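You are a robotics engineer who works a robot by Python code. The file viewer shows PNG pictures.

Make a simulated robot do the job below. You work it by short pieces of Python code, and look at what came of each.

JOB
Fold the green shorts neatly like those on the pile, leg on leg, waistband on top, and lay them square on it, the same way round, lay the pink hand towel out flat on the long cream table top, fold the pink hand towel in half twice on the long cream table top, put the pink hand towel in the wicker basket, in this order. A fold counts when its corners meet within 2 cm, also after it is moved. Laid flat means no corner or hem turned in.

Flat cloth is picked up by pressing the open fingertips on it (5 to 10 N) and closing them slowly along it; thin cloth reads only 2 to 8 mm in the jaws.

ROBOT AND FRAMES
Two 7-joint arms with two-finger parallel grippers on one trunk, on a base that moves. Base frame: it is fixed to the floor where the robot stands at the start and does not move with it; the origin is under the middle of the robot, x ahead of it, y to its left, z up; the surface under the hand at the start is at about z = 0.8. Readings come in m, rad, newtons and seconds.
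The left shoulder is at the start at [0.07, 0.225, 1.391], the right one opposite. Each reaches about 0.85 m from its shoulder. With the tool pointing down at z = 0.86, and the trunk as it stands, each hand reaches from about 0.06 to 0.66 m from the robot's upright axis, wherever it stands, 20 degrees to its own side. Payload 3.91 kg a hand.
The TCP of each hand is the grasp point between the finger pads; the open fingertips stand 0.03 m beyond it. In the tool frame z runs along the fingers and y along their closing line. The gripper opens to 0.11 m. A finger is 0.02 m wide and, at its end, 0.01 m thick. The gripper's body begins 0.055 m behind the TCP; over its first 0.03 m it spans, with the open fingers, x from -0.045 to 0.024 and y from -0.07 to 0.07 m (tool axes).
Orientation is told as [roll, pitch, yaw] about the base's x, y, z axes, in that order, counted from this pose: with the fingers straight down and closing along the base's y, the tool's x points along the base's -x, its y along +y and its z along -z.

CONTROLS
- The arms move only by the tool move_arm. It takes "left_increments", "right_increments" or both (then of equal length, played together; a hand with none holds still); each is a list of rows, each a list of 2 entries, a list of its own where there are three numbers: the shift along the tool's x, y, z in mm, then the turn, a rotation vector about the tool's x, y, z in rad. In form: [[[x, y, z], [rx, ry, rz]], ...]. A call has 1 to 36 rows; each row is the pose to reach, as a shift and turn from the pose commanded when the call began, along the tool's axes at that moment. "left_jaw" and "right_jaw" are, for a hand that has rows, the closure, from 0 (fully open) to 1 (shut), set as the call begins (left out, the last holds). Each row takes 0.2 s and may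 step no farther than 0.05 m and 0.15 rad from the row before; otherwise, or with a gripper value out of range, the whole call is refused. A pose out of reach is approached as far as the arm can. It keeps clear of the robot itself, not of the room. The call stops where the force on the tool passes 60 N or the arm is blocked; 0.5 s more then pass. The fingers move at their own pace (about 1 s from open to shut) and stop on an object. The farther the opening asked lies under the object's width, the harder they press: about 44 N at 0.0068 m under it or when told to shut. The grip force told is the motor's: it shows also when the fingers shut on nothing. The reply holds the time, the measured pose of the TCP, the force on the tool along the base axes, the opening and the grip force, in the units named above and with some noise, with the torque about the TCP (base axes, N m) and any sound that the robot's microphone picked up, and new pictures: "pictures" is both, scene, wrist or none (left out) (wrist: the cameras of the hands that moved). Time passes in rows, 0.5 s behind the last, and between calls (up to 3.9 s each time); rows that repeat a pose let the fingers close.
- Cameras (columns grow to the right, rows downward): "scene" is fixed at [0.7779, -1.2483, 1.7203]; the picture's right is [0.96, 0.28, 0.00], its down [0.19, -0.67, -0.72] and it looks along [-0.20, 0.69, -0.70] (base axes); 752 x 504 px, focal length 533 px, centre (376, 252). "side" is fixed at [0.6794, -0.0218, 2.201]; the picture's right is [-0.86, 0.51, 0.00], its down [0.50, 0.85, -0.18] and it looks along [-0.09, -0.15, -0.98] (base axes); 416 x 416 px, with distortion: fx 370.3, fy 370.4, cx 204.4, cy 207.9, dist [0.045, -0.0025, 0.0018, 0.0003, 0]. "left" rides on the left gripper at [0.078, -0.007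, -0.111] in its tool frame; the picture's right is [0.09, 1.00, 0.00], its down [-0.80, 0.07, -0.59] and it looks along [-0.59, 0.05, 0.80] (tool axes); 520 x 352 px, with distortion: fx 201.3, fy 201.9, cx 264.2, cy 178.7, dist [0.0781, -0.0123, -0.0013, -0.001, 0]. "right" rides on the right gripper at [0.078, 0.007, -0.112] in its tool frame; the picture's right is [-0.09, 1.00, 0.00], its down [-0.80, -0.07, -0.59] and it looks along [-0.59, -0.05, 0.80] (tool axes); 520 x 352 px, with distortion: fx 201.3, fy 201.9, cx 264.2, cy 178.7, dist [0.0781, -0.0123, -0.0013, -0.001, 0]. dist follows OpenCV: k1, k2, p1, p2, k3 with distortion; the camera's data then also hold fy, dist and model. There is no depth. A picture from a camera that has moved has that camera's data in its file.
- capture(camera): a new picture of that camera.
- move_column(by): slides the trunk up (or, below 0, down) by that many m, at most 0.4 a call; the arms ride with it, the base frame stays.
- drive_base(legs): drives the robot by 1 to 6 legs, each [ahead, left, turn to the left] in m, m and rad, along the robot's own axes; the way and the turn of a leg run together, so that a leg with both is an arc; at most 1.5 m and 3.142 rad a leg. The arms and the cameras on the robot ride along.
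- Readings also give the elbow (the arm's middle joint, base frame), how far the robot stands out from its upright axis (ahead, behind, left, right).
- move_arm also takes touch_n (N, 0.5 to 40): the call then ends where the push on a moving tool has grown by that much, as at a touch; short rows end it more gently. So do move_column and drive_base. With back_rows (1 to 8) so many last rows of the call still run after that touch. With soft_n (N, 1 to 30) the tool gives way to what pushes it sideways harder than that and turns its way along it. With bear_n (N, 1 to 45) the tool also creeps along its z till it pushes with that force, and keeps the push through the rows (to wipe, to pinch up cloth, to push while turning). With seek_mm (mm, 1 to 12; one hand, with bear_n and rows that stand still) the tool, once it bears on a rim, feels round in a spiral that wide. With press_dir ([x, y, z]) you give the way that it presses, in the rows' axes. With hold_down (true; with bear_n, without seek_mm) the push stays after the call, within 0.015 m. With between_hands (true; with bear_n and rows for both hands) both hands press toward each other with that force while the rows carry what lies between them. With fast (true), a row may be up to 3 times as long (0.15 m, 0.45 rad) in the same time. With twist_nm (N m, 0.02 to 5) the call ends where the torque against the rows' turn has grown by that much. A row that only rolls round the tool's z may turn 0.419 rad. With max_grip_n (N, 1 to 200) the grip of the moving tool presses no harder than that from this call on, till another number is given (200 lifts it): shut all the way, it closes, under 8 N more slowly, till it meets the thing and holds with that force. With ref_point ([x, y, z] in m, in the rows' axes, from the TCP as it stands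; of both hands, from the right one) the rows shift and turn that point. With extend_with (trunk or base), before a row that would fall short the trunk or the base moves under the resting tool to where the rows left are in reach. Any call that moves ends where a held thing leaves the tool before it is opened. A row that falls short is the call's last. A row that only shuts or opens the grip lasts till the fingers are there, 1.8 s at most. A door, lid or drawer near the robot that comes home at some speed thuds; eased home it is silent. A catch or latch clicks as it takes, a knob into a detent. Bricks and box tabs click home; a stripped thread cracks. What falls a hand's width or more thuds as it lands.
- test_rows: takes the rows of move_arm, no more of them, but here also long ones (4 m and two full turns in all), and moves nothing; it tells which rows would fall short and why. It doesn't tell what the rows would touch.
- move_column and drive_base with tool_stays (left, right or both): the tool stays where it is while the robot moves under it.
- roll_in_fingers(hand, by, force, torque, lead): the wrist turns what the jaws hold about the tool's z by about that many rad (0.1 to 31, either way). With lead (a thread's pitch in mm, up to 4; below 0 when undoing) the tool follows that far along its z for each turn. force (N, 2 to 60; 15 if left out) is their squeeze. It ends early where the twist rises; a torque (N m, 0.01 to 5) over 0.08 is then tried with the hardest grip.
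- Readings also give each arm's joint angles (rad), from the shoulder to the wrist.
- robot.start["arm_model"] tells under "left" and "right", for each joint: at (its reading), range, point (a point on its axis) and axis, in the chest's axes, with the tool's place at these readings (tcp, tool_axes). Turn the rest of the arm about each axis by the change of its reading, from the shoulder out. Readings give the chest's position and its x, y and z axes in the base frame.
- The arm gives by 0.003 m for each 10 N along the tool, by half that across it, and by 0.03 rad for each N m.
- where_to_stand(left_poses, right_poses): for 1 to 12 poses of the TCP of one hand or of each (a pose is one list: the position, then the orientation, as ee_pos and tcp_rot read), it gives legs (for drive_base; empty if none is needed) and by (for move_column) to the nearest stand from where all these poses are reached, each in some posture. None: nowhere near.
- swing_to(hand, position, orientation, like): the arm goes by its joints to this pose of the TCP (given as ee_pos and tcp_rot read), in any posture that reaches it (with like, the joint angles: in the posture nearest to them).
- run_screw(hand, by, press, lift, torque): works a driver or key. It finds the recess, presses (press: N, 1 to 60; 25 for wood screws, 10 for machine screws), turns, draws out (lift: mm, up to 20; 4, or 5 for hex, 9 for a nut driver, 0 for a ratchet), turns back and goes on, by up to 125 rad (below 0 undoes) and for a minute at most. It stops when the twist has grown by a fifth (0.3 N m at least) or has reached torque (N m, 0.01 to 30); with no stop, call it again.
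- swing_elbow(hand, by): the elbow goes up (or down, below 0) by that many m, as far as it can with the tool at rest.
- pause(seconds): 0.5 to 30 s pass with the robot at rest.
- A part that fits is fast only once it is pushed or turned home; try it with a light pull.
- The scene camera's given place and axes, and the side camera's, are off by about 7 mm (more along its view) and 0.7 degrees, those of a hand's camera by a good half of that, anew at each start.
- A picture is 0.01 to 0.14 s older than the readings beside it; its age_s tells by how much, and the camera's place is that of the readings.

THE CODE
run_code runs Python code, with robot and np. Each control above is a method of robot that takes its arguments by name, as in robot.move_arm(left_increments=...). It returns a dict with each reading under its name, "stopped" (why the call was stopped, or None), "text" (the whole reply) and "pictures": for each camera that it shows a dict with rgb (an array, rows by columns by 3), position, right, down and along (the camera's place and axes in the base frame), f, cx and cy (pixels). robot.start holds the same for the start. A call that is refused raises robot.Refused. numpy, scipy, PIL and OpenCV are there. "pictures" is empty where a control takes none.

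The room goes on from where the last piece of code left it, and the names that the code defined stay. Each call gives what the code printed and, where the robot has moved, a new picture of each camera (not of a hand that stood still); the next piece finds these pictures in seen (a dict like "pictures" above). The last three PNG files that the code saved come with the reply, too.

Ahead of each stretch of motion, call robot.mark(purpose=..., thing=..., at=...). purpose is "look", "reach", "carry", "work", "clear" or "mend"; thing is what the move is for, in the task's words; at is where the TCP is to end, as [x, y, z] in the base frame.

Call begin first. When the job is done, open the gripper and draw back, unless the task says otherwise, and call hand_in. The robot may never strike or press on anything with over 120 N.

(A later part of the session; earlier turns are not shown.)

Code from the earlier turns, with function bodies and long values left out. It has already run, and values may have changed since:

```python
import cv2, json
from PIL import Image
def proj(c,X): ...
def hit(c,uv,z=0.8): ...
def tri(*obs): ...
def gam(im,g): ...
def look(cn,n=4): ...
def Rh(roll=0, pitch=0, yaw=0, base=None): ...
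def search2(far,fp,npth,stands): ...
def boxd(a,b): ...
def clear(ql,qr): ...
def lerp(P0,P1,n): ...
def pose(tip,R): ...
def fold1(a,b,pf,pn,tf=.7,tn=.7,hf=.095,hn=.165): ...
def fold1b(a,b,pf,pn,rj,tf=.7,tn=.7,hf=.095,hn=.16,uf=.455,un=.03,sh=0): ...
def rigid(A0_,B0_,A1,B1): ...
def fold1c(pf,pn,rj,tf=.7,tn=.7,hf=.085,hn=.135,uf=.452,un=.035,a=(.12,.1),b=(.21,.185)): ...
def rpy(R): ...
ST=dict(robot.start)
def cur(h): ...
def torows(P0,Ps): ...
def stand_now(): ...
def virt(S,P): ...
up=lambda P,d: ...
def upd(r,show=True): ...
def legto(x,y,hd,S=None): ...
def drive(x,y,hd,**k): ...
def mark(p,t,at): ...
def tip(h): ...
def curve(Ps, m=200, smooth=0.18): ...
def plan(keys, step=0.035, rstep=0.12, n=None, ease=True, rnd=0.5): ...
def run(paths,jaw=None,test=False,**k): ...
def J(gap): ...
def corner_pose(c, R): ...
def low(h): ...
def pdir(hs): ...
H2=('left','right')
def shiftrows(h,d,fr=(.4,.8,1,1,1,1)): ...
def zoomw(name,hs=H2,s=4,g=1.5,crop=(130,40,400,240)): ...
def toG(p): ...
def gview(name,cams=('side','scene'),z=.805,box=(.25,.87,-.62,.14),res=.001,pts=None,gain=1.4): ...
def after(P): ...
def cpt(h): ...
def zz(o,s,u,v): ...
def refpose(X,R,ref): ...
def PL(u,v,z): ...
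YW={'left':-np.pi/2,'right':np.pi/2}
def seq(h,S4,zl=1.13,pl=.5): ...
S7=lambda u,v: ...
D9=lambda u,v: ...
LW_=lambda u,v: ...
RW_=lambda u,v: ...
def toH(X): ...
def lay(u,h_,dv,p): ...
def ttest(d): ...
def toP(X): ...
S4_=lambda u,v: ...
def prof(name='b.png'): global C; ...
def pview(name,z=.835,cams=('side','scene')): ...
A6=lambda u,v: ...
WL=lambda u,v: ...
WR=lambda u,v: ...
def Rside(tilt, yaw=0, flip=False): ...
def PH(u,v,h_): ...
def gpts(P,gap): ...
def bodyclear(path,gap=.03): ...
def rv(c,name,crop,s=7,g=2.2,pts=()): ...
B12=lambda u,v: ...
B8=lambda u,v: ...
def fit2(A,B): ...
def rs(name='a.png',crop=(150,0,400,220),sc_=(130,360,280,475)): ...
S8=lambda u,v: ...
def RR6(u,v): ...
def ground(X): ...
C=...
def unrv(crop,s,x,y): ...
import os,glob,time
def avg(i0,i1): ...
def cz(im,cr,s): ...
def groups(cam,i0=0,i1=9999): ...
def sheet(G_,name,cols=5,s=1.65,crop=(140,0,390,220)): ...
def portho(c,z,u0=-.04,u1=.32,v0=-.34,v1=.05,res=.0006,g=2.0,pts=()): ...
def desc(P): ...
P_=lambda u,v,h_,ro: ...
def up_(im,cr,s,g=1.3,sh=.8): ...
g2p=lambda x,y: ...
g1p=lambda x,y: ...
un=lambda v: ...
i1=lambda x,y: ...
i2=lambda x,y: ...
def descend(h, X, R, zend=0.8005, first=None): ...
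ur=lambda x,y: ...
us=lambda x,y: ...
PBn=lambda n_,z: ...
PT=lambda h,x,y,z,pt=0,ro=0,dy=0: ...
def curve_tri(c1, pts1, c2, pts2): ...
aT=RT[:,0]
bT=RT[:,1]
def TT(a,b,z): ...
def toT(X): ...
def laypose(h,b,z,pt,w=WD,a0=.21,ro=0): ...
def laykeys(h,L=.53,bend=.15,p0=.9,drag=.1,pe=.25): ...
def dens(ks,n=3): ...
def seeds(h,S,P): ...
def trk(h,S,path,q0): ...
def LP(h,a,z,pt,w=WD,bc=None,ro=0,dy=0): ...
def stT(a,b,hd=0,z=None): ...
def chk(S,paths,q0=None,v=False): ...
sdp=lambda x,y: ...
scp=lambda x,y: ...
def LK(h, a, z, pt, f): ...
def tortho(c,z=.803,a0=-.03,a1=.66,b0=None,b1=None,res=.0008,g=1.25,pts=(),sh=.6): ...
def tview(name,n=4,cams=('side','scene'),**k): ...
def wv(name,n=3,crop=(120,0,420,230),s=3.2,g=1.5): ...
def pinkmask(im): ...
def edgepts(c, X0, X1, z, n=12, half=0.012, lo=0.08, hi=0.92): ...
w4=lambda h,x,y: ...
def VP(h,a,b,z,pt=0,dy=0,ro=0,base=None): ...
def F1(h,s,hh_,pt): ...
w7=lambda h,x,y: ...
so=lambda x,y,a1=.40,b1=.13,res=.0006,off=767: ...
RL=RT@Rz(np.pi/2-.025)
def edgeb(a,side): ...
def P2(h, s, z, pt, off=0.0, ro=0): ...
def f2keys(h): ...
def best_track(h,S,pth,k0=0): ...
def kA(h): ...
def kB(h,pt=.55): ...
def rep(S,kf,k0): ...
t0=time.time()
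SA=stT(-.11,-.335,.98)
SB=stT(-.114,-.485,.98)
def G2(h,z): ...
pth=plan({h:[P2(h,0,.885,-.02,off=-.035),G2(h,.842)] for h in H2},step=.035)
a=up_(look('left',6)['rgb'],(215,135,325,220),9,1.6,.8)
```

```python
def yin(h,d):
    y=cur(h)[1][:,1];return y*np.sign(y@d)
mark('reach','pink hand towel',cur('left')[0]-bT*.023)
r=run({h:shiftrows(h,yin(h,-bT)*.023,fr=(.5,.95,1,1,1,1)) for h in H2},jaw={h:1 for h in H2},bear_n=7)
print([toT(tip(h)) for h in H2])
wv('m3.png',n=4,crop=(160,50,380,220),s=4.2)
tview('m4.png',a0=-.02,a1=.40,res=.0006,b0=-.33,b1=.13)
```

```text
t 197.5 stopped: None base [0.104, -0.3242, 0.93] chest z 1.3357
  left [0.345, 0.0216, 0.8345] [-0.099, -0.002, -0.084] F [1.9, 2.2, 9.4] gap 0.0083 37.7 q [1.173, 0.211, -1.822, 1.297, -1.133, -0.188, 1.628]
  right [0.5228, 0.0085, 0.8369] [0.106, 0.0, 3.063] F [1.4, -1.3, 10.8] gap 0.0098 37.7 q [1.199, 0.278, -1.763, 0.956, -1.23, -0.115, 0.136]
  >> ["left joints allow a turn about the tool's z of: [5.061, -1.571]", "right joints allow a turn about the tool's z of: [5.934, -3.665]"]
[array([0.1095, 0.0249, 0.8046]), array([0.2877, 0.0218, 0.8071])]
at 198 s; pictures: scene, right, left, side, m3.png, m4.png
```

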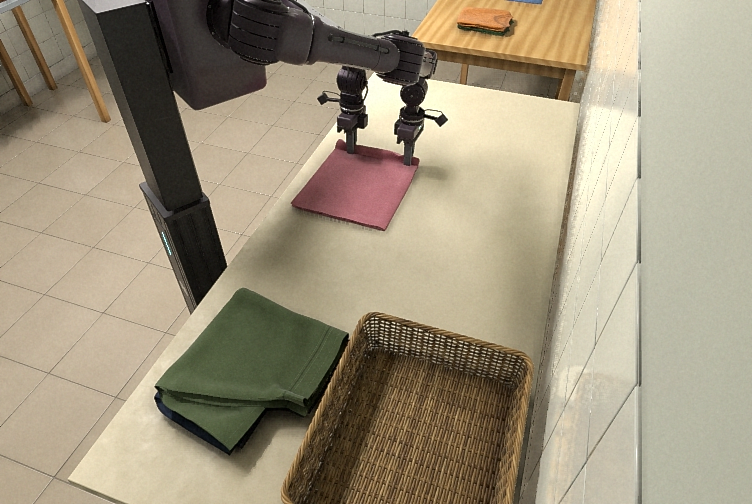

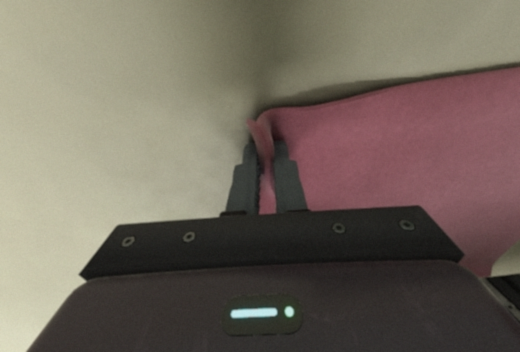

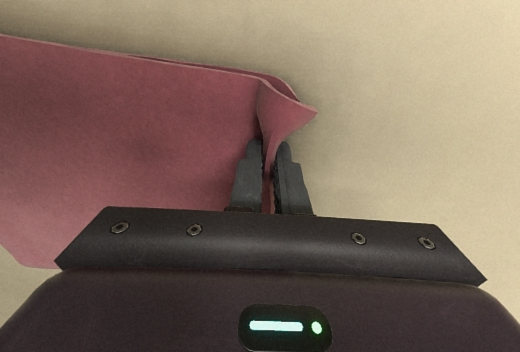

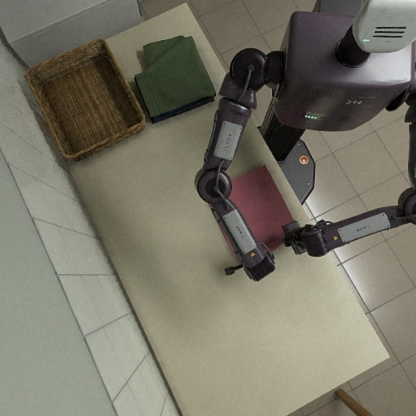

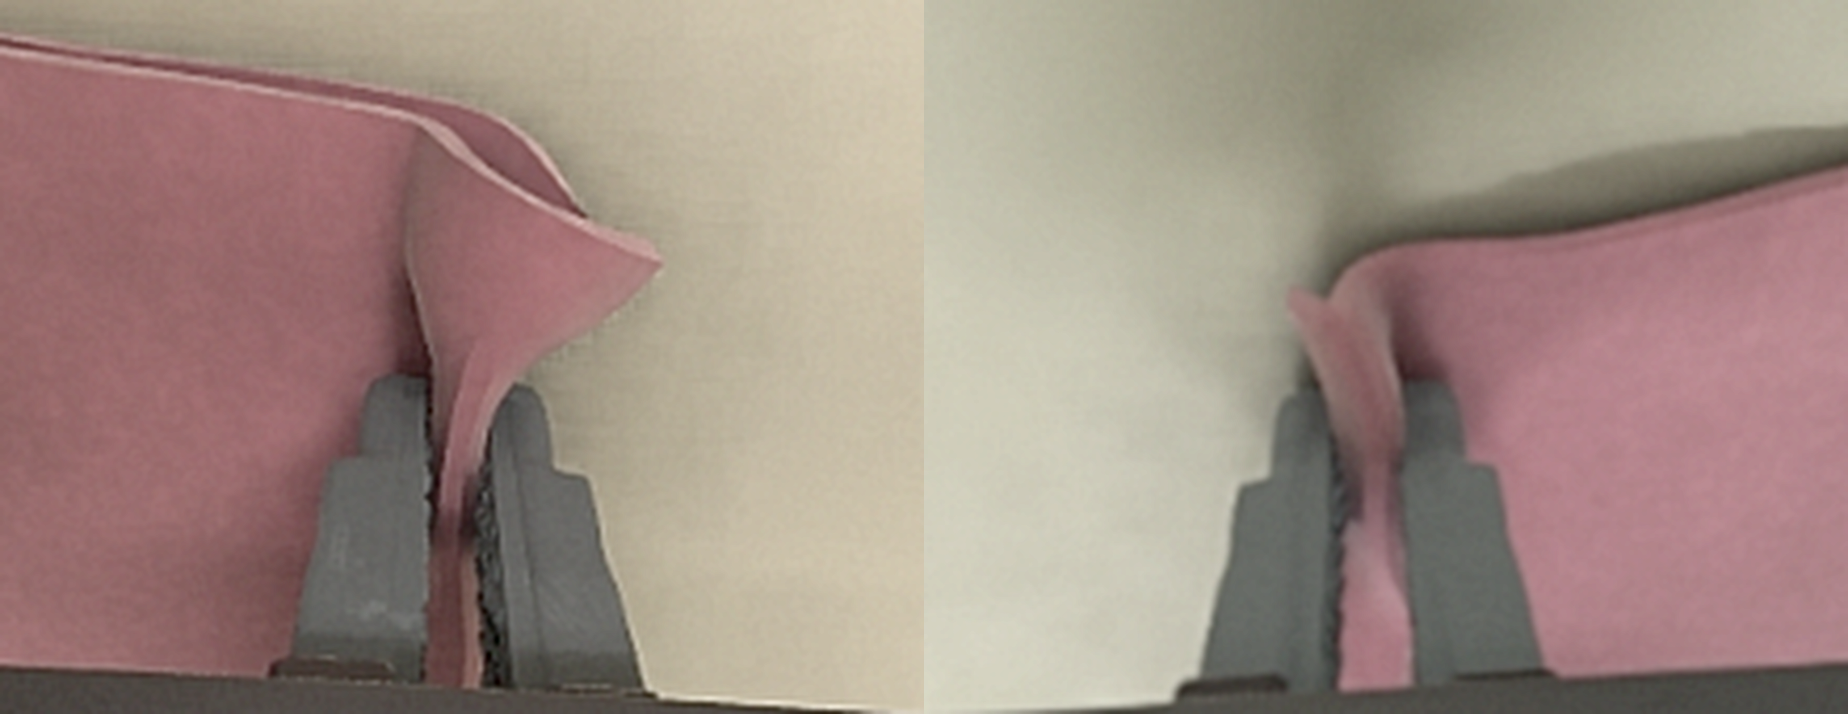

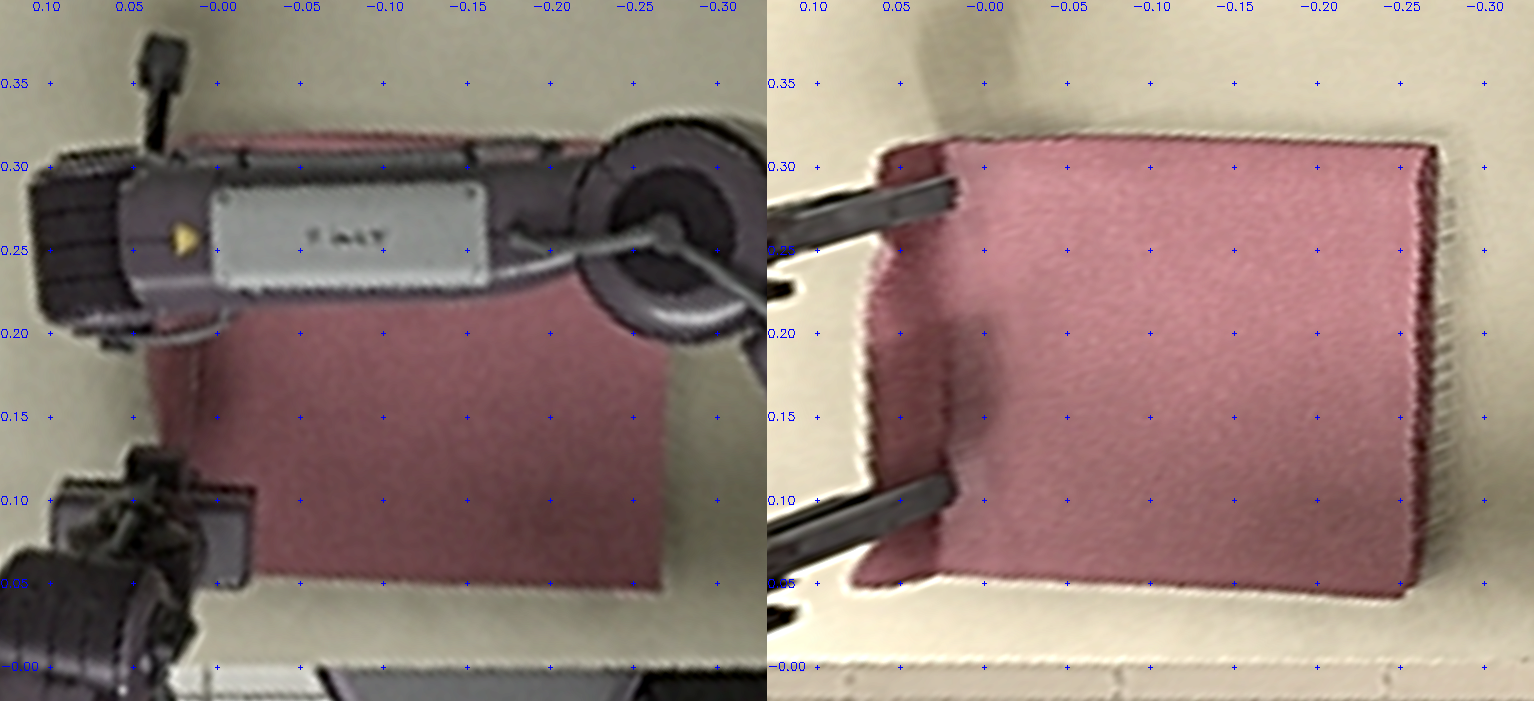

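```python
g0={h:toT(tip(h)) for h in H2};g1={h:np.array([g0[h][0]-.0085,edgeb(g0[h][0]-.0085,-1)+.043]) for h in H2}
def F2(h,s,hh_,pt):
    p=g0[h][:2]*(1-s)+g1[h]*s;return pose(TT(p[0],p[1],.805+hh_),Rh(0,pt,YW[h],RL))
ph1={h:[F2(h,.04,.03,-.05),F2(h,.11,.065,.02),F2(h,.2,.088,.1)] for h in H2}
dab=np.mean([g1[h]-g0[h][:2] for h in H2],0)*.6;bn=toT(np.r_[stand_now()[:2],0]);S=list(stT(bn[0]+dab[0],bn[1]+dab[1]));S[2]=stand_now()[2];print(dab)
ph3={h:[F2(h,.89,.066,.27),F2(h,.955,.042,.4)] for h in H2}
t=ttest({h:ph1[h]+[virt(S,P) for P in ph3[h]+[F2(h,1.02,.03,.42),F2(h,1.08,.09,.25)]] for h in H2});print(t)
if t.startswith('every'):
    mark('work','pink hand towel',ph3['left'][-1][0])
    r=run(plan(ph1,step=.026))
    if not ST['stopped'] and min(ST[h+'_finger_gap'] for h in H2)>.006:
        r=drive(*S[:3])
        if not ST['stopped']:
            r=run(plan(ph3,step=.024))
    print([toT(tip(h)) for h in H2])
    wv('m5.png',n=4,crop=(130,20,410,220),s=3.4)
    tview('m6.png',a0=0,a1=.37,res=.0005,b0=-.33,b1=.02)
```

```text
[-0.0051 -0.1495]
every row is in reach
t 200.1 stopped: None base [0.1039, -0.3242, 0.93] chest z 1.3354
  left [0.3396, -0.0343, 0.9191] [0.096, 0.007, -0.078] F [1.0, -0.7, -0.9] gap 0.0076 35.3 q [1.407, 0.112, -1.909, 1.676, -1.29, -0.281, 2.133]
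  right [0.5188, -0.0499, 0.9175] [-0.103, 0.0, 3.054] F [0.2, 0.7, -1.4] gap 0.0083 30.8 q [1.257, 0.744, -1.658, 1.686, -1.192, -0.302, 0.335]
  >> ["left joints allow a turn about the tool's z of: [4.363, -0.873]", "right joints allow a turn about the tool's z of: [2.793, -3.665]"]
t 202.1 stopped: None base [0.0911, -0.474, 0.93] chest z 1.3355
  left [0.3261, -0.1835, 0.9196] [0.098, 0.007, -0.08] F [1.0, 0.0, 0.2] gap 0.0076 34.9 q [1.407, 0.113, -1.909, 1.677, -1.29, -0.281, 2.133]
  right [0.5053, -0.1991, 0.9174] [-0.103, -0.002, 3.054] F [-0.3, 0.9, -0.7] gap 0.0083 31.1 q [1.255, 0.742, -1.658, 1.684, -1.19, -0.302, 0.333]
t 204.2 stopped: None base [0.0911, -0.4738, 0.93] chest z 1.3356
  left [0.3223, -0.2287, 0.8744] [0.398, -0.002, -0.078] F [0.3, -1.2, 1.0] gap 0.0074 34.6 q [1.375, -0.264, -2.166, 1.569, -1.347, -0.449, 2.503]
  right [0.4991, -0.2428, 0.8748] [-0.4, 0.005, 3.06] F [1.5, 0.5, 0.7] gap 0.0078 30.3 q [1.056, 1.042, -1.747, 1.92, -0.602, -0.501, 0.016]
  >> ["left joints allow a turn about the tool's z of: [0.873, -0.524]", "right joints allow a turn about the tool's z of: [3.142, -3.316]"]
[array([ 0.1014, -0.2117,  0.8467]), array([ 0.2788, -0.2156,  0.8472])]
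at 204 s; pictures: scene, right, left, side, m5.png, m6.png
```

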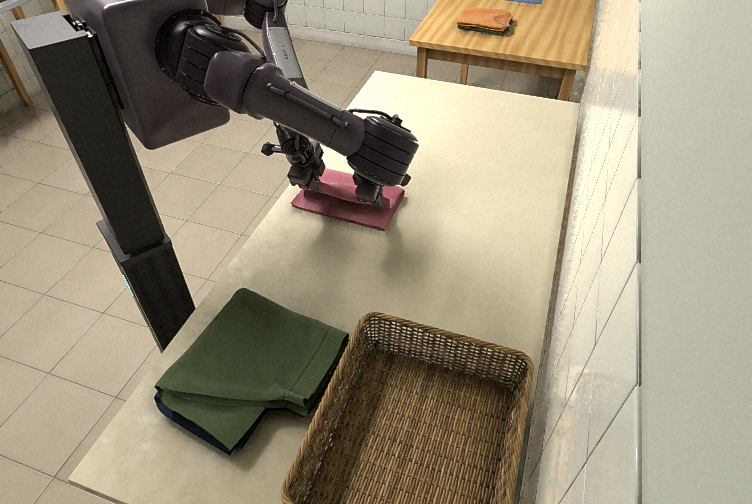

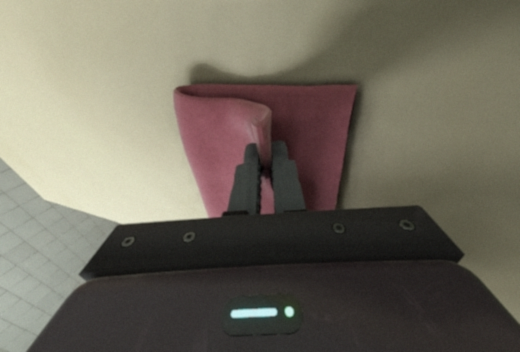

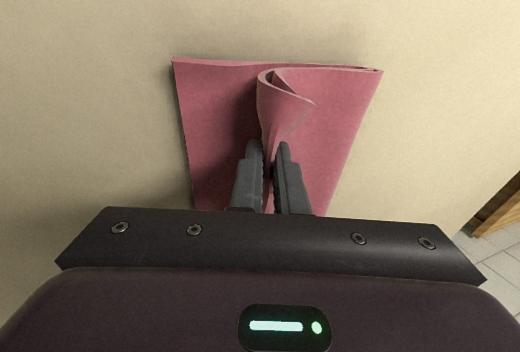

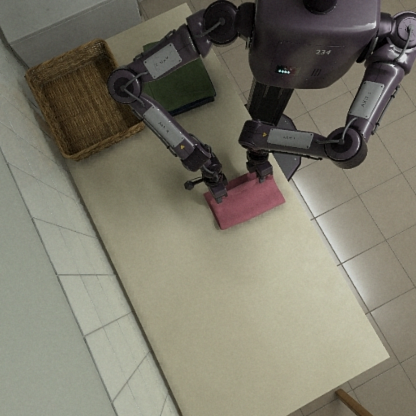

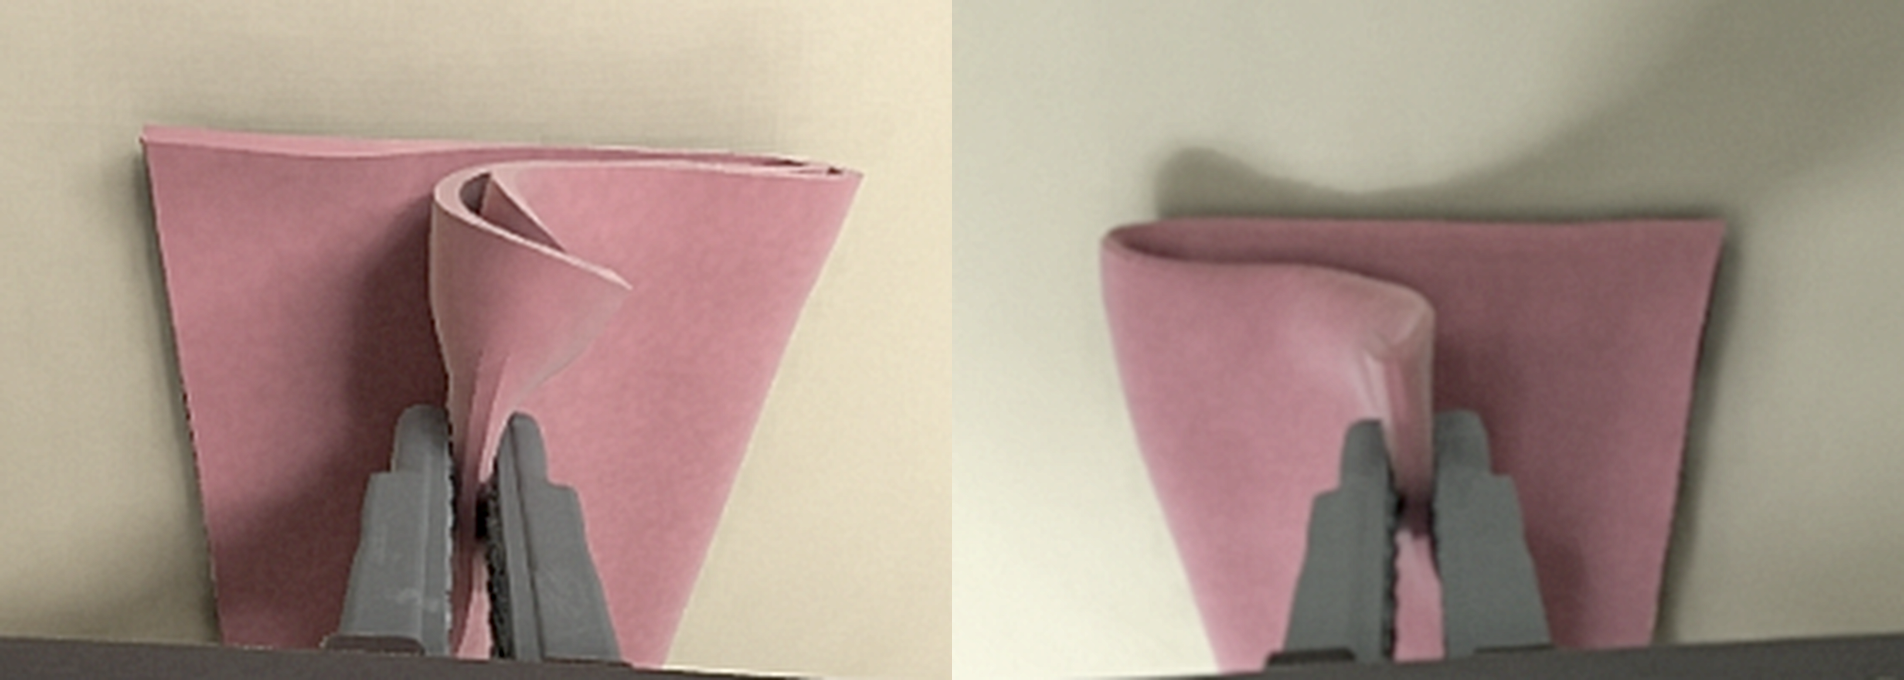

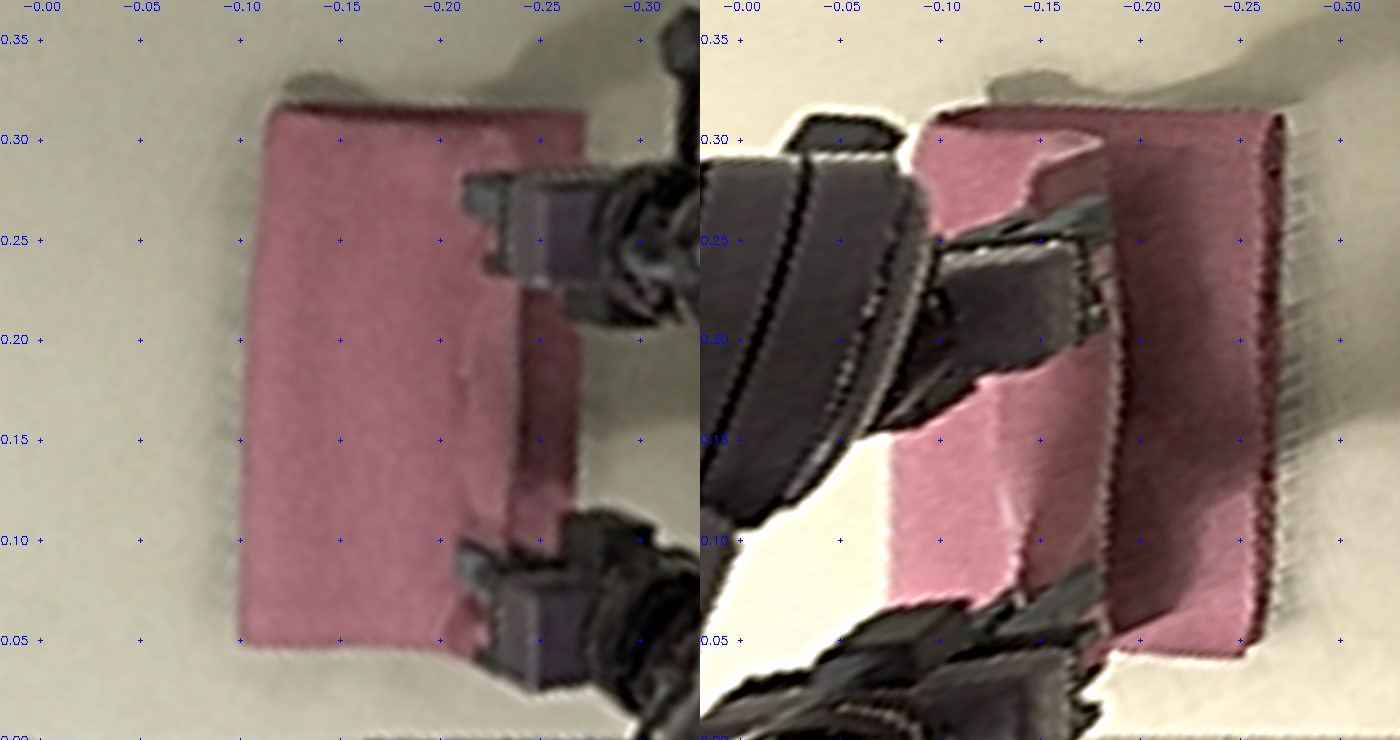

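```python
def profv(c,a,b0=-.30,b1=-.07,z0=.79,z1=.89,res=.00015,g=1.5):
    bs=np.arange(b0,b1,res);zs=np.arange(z1,z0,-res);Z,B_=np.meshgrid(zs,bs,indexing='ij')
    X=TT(0,0,0)+(a(B_) if callable(a) else a+0*B_)[...,None]*aT+B_[...,None]*bT+Z[...,None]*[0,0,1.]
    uv=np.array(proj(c,X.reshape(-1,3))).reshape(len(zs),len(bs),2).astype(np.float32)
    im=cv2.remap(gam(c['rgb'],g),uv[...,0],uv[...,1],cv2.INTER_CUBIC)
    for b in np.arange(np.ceil(b0/.02)*.02,b1,.02):
        cv2.putText(im,'%.2f'%b,(int((b-b0)/res)-20,12),0,.45,(0,0,255),1)
        for z in np.arange(.8,z1,.02):cv2.drawMarker(im,(int((b-b0)/res),int((z1-z)/res)),(0,0,255),cv2.MARKER_CROSS,6,1)
    return im
for cn in C:C[cn]=look(cn,8)
Image.fromarray(up_(C['left']['rgb'],(160,40,400,170),8,1.5,.7)).save('m7.png')
Image.fromarray(up_(C['right']['rgb'],(160,60,400,190),8,1.5,.7)).save('m8.png')
Image.fromarray(up_(C['scene']['rgb'],(280,160,420,240),13,1.3,.3)).save('m9.png')
```

```text
at 204 s; pictures: m7.png, m8.png, m9.png
```

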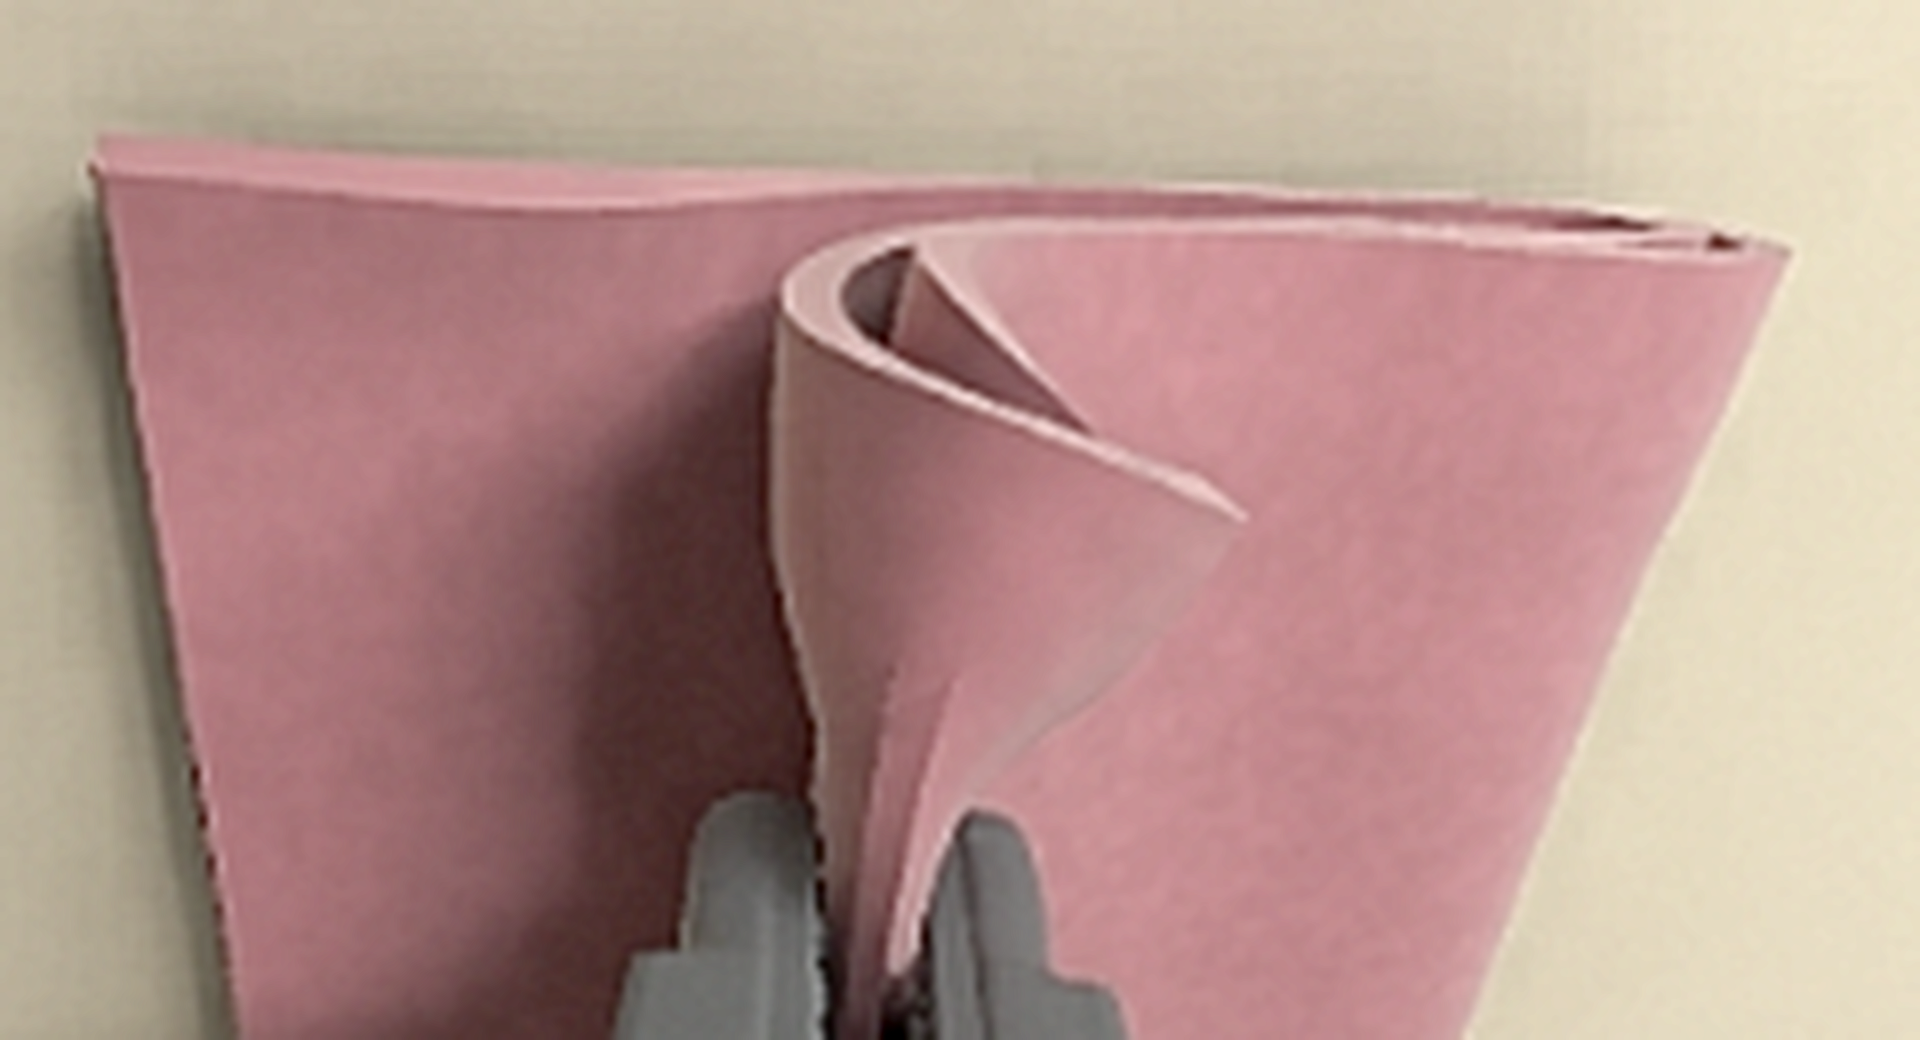

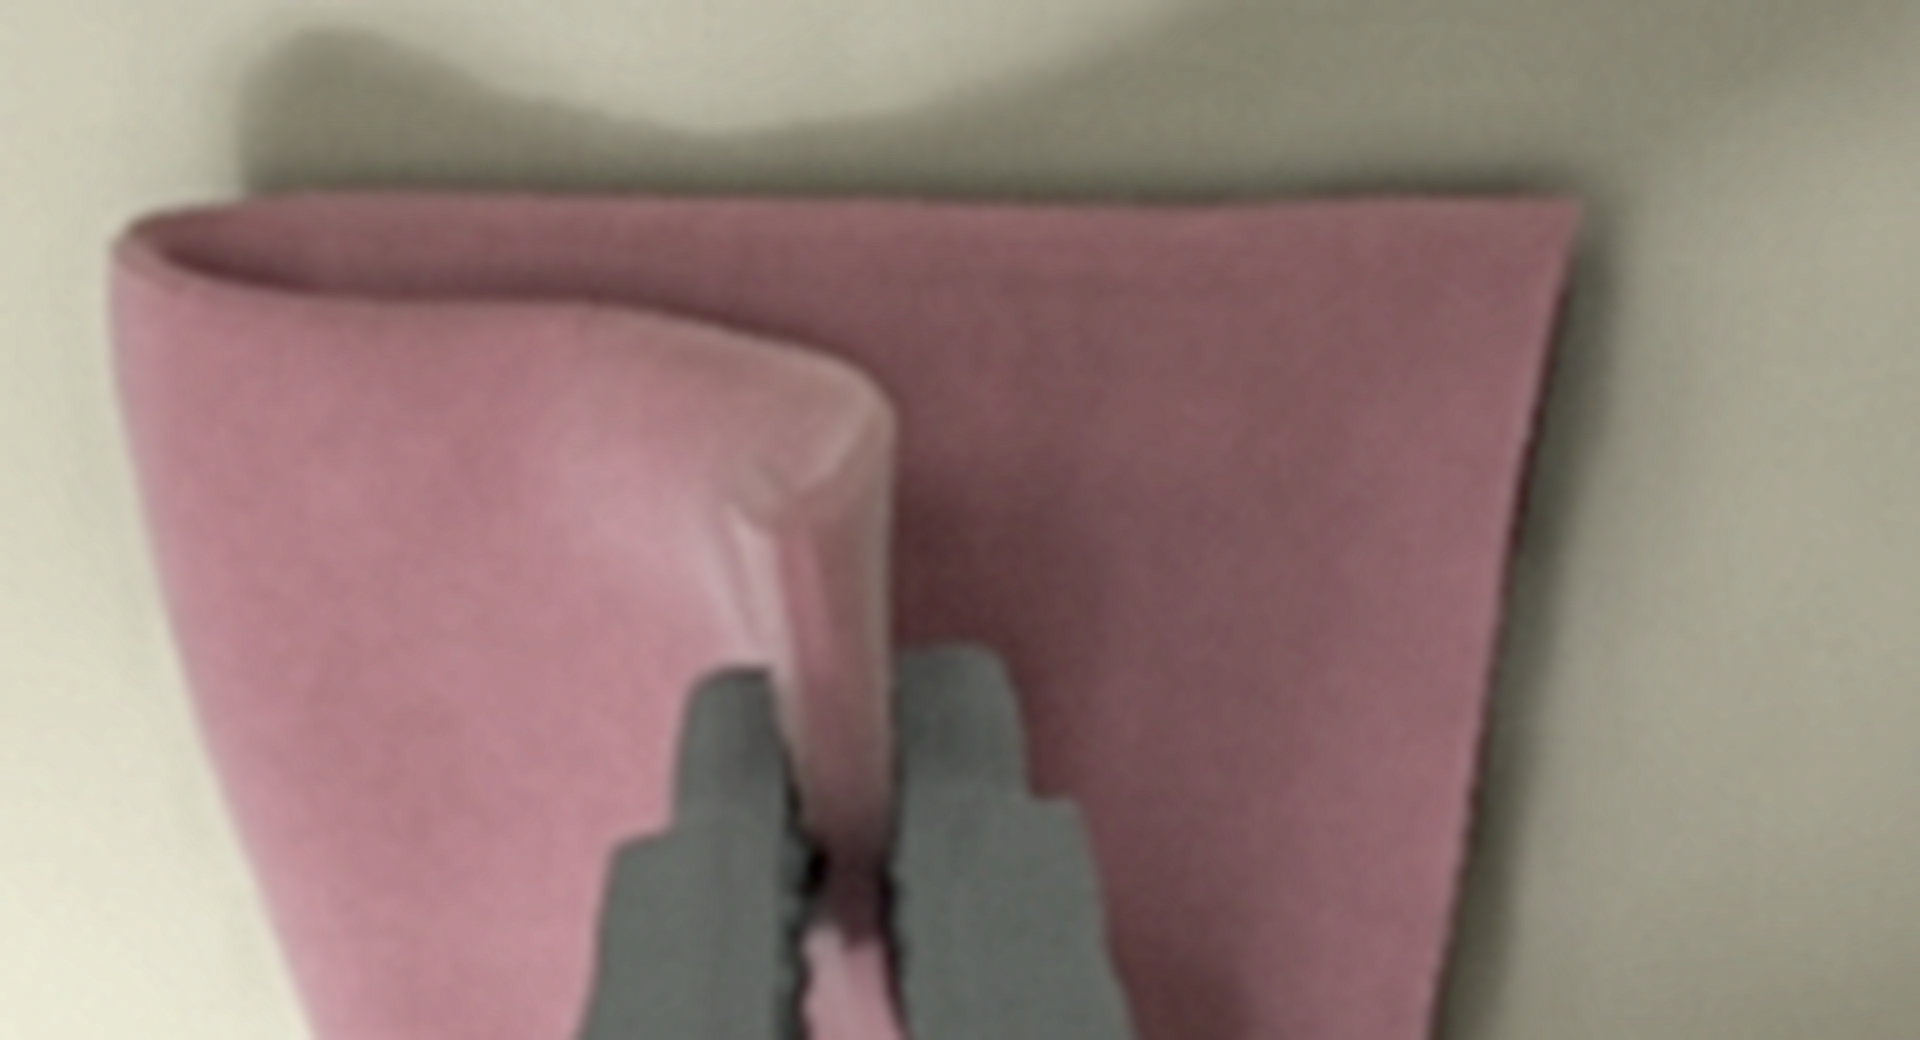

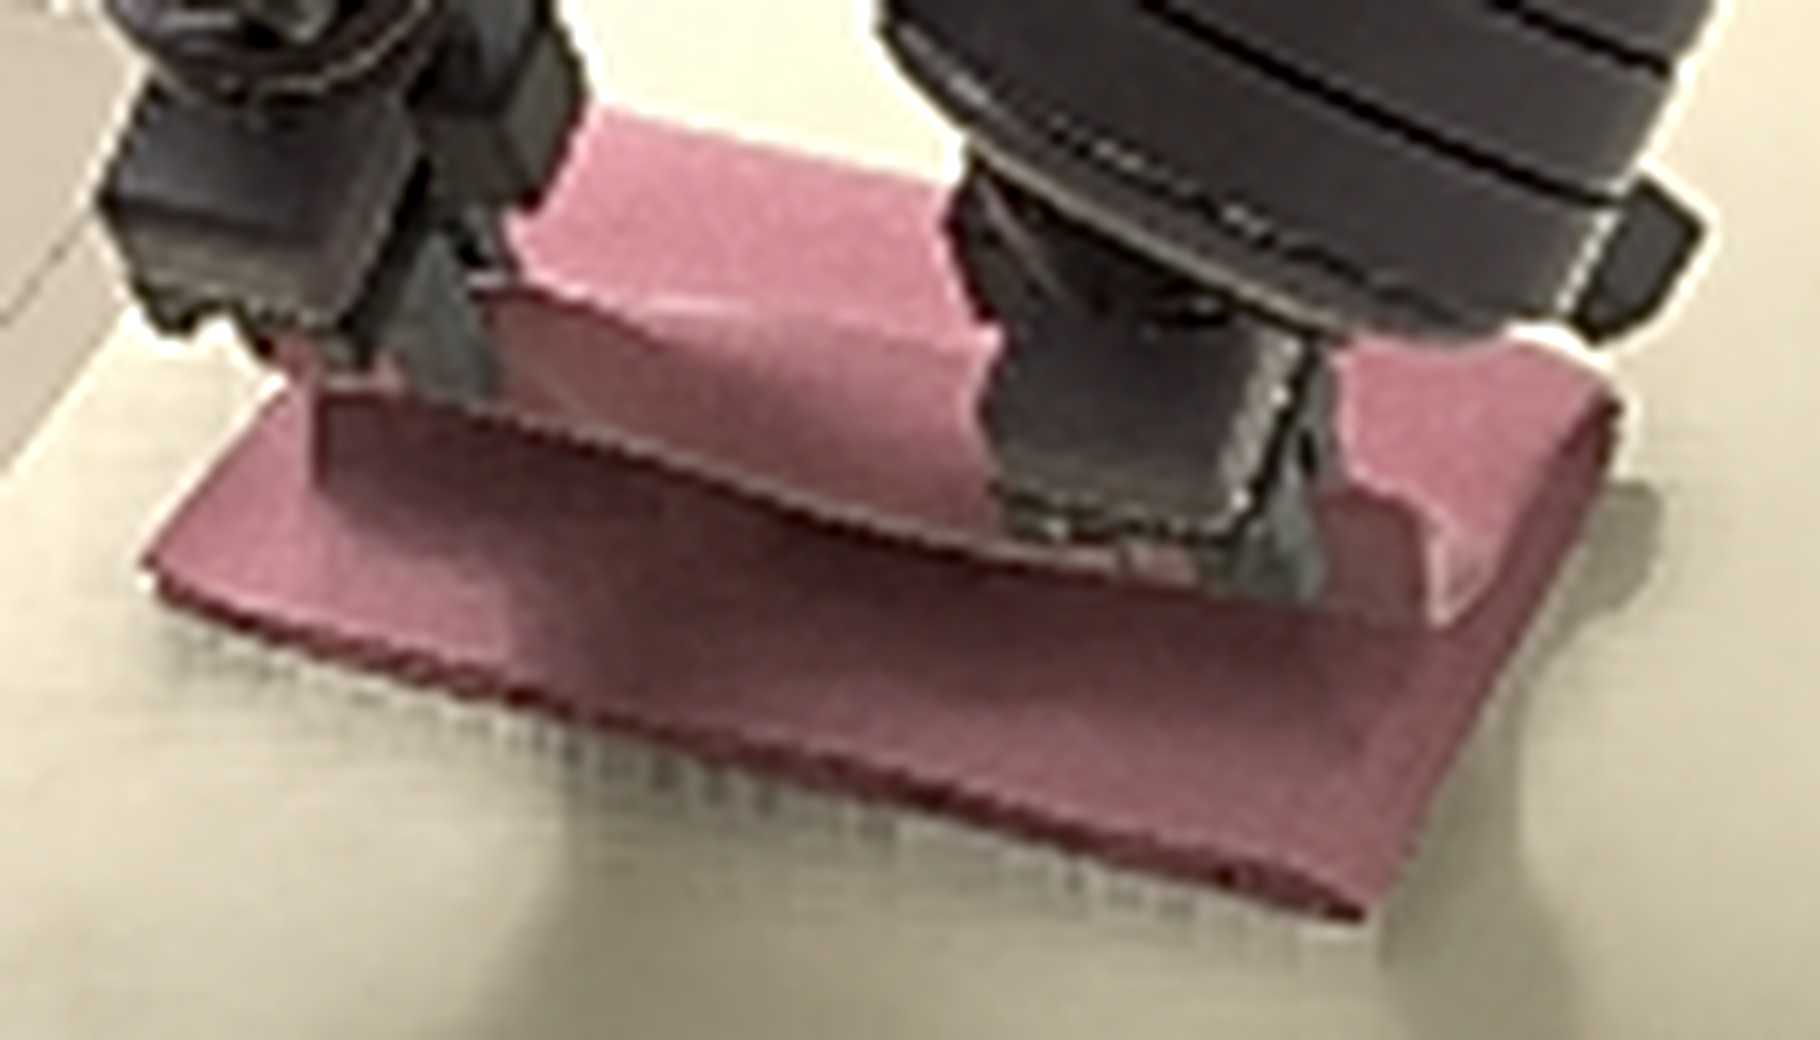

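```python
ml=lambda x,y:np.array([160+(x+.5)/8-.5,40+(y+.5)/8-.5]);mr=lambda x,y:np.array([160+(x+.5)/8-.5,60+(y+.5)/8-.5]);ms=lambda x,y:np.array([280+(x+.5)/13-.5,160+(y+.5)/13-.5])
for z in(.803,.81,.816,.822):
    print(z,'B',toT(hit(C['left'],ml(92,172),z)).round(4),'Ctip',toT(hit(C['left'],ml(98,135),z)).round(4),'apexN',toT(hit(C['left'],ml(1790,255),z)).round(4),'edgeF',toT(hit(C['right'],mr(1585,203),z)).round(4),'apexF',toT(hit(C['right'],mr(112,250),z)).round(4))
print('apexF',tri((C['right'],mr(125,235)),(C['scene'],ms(1615,405))))
for z in(.815,):
    e=np.array([toT(x) for x in edgepts(C['side'],TT(.315,-.115,z),TT(.05,-.10,z),z,n=7,lo=.05,hi=.95)]);print([tuple(x) for x in e[:,:2].round(4).tolist()])
for nm,p in dict(t1=(1500,250),t2=(1300,228),t3=(1050,228),s1=(860,250),s2=(785,295),Dtip=(1248,518)).items():
    print(nm,[toT(hit(C['left'],ml(*p),z)).round(3).tolist() for z in(.82,.835,.85)])
```

```text
0.803 B [ 0.0507 -0.2638  0.803 ] Ctip [ 0.0482 -0.2628  0.803 ] apexN [ 0.0589 -0.071   0.803 ] edgeF [ 0.3163 -0.2725  0.803 ] apexF [ 0.3143 -0.0995  0.803 ]
0.81 B [ 0.0496 -0.2641  0.81  ] Ctip [ 0.0472 -0.2631  0.81  ] apexN [ 0.0575 -0.0795  0.81  ] edgeF [ 0.3179 -0.2726  0.81  ] apexF [ 0.316  -0.1068  0.81  ]
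0.816 B [ 0.0487 -0.2643  0.816 ] Ctip [ 0.0464 -0.2634  0.816 ] apexN [ 0.0563 -0.0867  0.816 ] edgeF [ 0.3193 -0.2727  0.816 ] apexF [ 0.3174 -0.1131  0.816 ]
0.822 B [ 0.0479 -0.2645  0.822 ] Ctip [ 0.0457 -0.2636  0.822 ] apexN [ 0.0551 -0.094   0.822 ] edgeF [ 0.3207 -0.2729  0.822 ] apexF [ 0.3189 -0.1194  0.822 ]
apexF (array([ 0.5465, -0.1426,  0.8237]), [array([1., 1.]), array([ 0.4, -0.1])])
[(0.3019, -0.1116), (0.2621, -0.1094), (0.2225, -0.1052), (0.1827, -0.1034), (0.1429, -0.1018), (0.1031, -0.1008), (0.0633, -0.0994)]
t1 [[0.054, -0.132, 0.82], [0.051, -0.146, 0.835], [0.048, -0.16, 0.85]]
t2 [[0.051, -0.157, 0.82], [0.049, -0.169, 0.835], [0.046, -0.18, 0.85]]
t3 [[0.051, -0.185, 0.82], [0.049, -0.194, 0.835], [0.046, -0.202, 0.85]]
s1 [[0.053, -0.204, 0.82], [0.05, -0.21, 0.835], [0.047, -0.217, 0.85]]
s2 [[0.056, -0.211, 0.82], [0.053, -0.217, 0.835], [0.05, -0.223, 0.85]]
Dtip [[0.078, -0.156, 0.82], [0.073, -0.168, 0.835], [0.068, -0.179, 0.85]]
at 204 s; pictures: none, as the robot has not moved
```

```python
def P3(h,a,b,z,pt): return pose(TT(a,b,z),Rh(0,pt,YW[h],RL))
rows={};r0={}
for h in H2:
    t=toT(tip(h));d=-.006 if h=='left' else -.001;a=t[0]+(.0005 if h=='left' else .001);b=t[1]+d;z=t[2]-.004
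    r0[h]=[P3(h,a,t[1]+d*.6,t[2]-.002,.4),P3(h,a,b,z,.4)]
    rows[h]=[P3(h,a,b,z,.4),P3(h,a,b-.001,z+.001,.4),P3(h,a,b-.006,z+.003,.38),P3(h,a,b-.018,z+.011,.32),P3(h,a,b-.030,z+.026,.24),P3(h,a,b-.034,z+.046,.16),P3(h,a,b-.028,z+.062,.09),P3(h,a,b-.018,z+.07,.04)]
t=ttest({h:r0[h]+rows[h] for h in H2});print(t)
if t.startswith('every'):
    r=run(r0)
    mark('clear','pink hand towel',rows['left'][-1][0])
    r=run(rows,jaw={h:J(.072) for h in H2})
    wv('n1.png',n=6,crop=(130,20,410,220),s=3.4)
    tview('n2.png',a0=0,a1=.37,res=.0005,b0=-.33,b1=.02)
    Image.fromarray(up_(C['scene']['rgb'],(280,160,420,240),13,1.3,.3)).save('n3.png')
```

```text
every row is in reach
t 205.1 stopped: None base [0.0911, -0.4739, 0.93] chest z 1.3356
  left [0.3223, -0.2349, 0.8703] [0.401, 0.002, -0.087] F [0.3, -0.9, 0.4] gap 0.0076 34.6 q [1.36, -0.284, -2.173, 1.552, -1.351, -0.454, 2.505]
  right [0.5, -0.2437, 0.8708] [-0.4, 0.0, 3.06] F [-0.6, 1.3, 1.1] gap 0.0078 30.1 q [1.049, 1.042, -1.749, 1.909, -0.586, -0.49, 0.005]
  >> ["left joints allow a turn about the tool's z of: [0.698, -0.524]", "right joints allow a turn about the tool's z of: [3.142, -3.316]"]
t 207.8 stopped: None base [0.0911, -0.4738, 0.93] chest z 1.336
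  left [0.3221, -0.2413, 0.9425] [0.042, -0.004, -0.08] F [-0.3, 0.5, -0.4] gap 0.072 0.1 q [1.529, 0.003, -1.97, 1.794, -1.216, -0.164, 2.339]
  right [0.5007, -0.2507, 0.9427] [-0.042, -0.002, 3.058] F [0.7, 0.7, -0.8] gap 0.0715 0.1 q [1.274, 0.867, -1.634, 1.866, -1.304, -0.286, 0.407]
  >> ["left joints allow a turn about the tool's z of: [3.316, -0.698]", "right joints allow a turn about the tool's z of: [2.618, -3.491]"]
at 208 s; pictures: scene, right, left, side, n1.png, n2.png, n3.png
```

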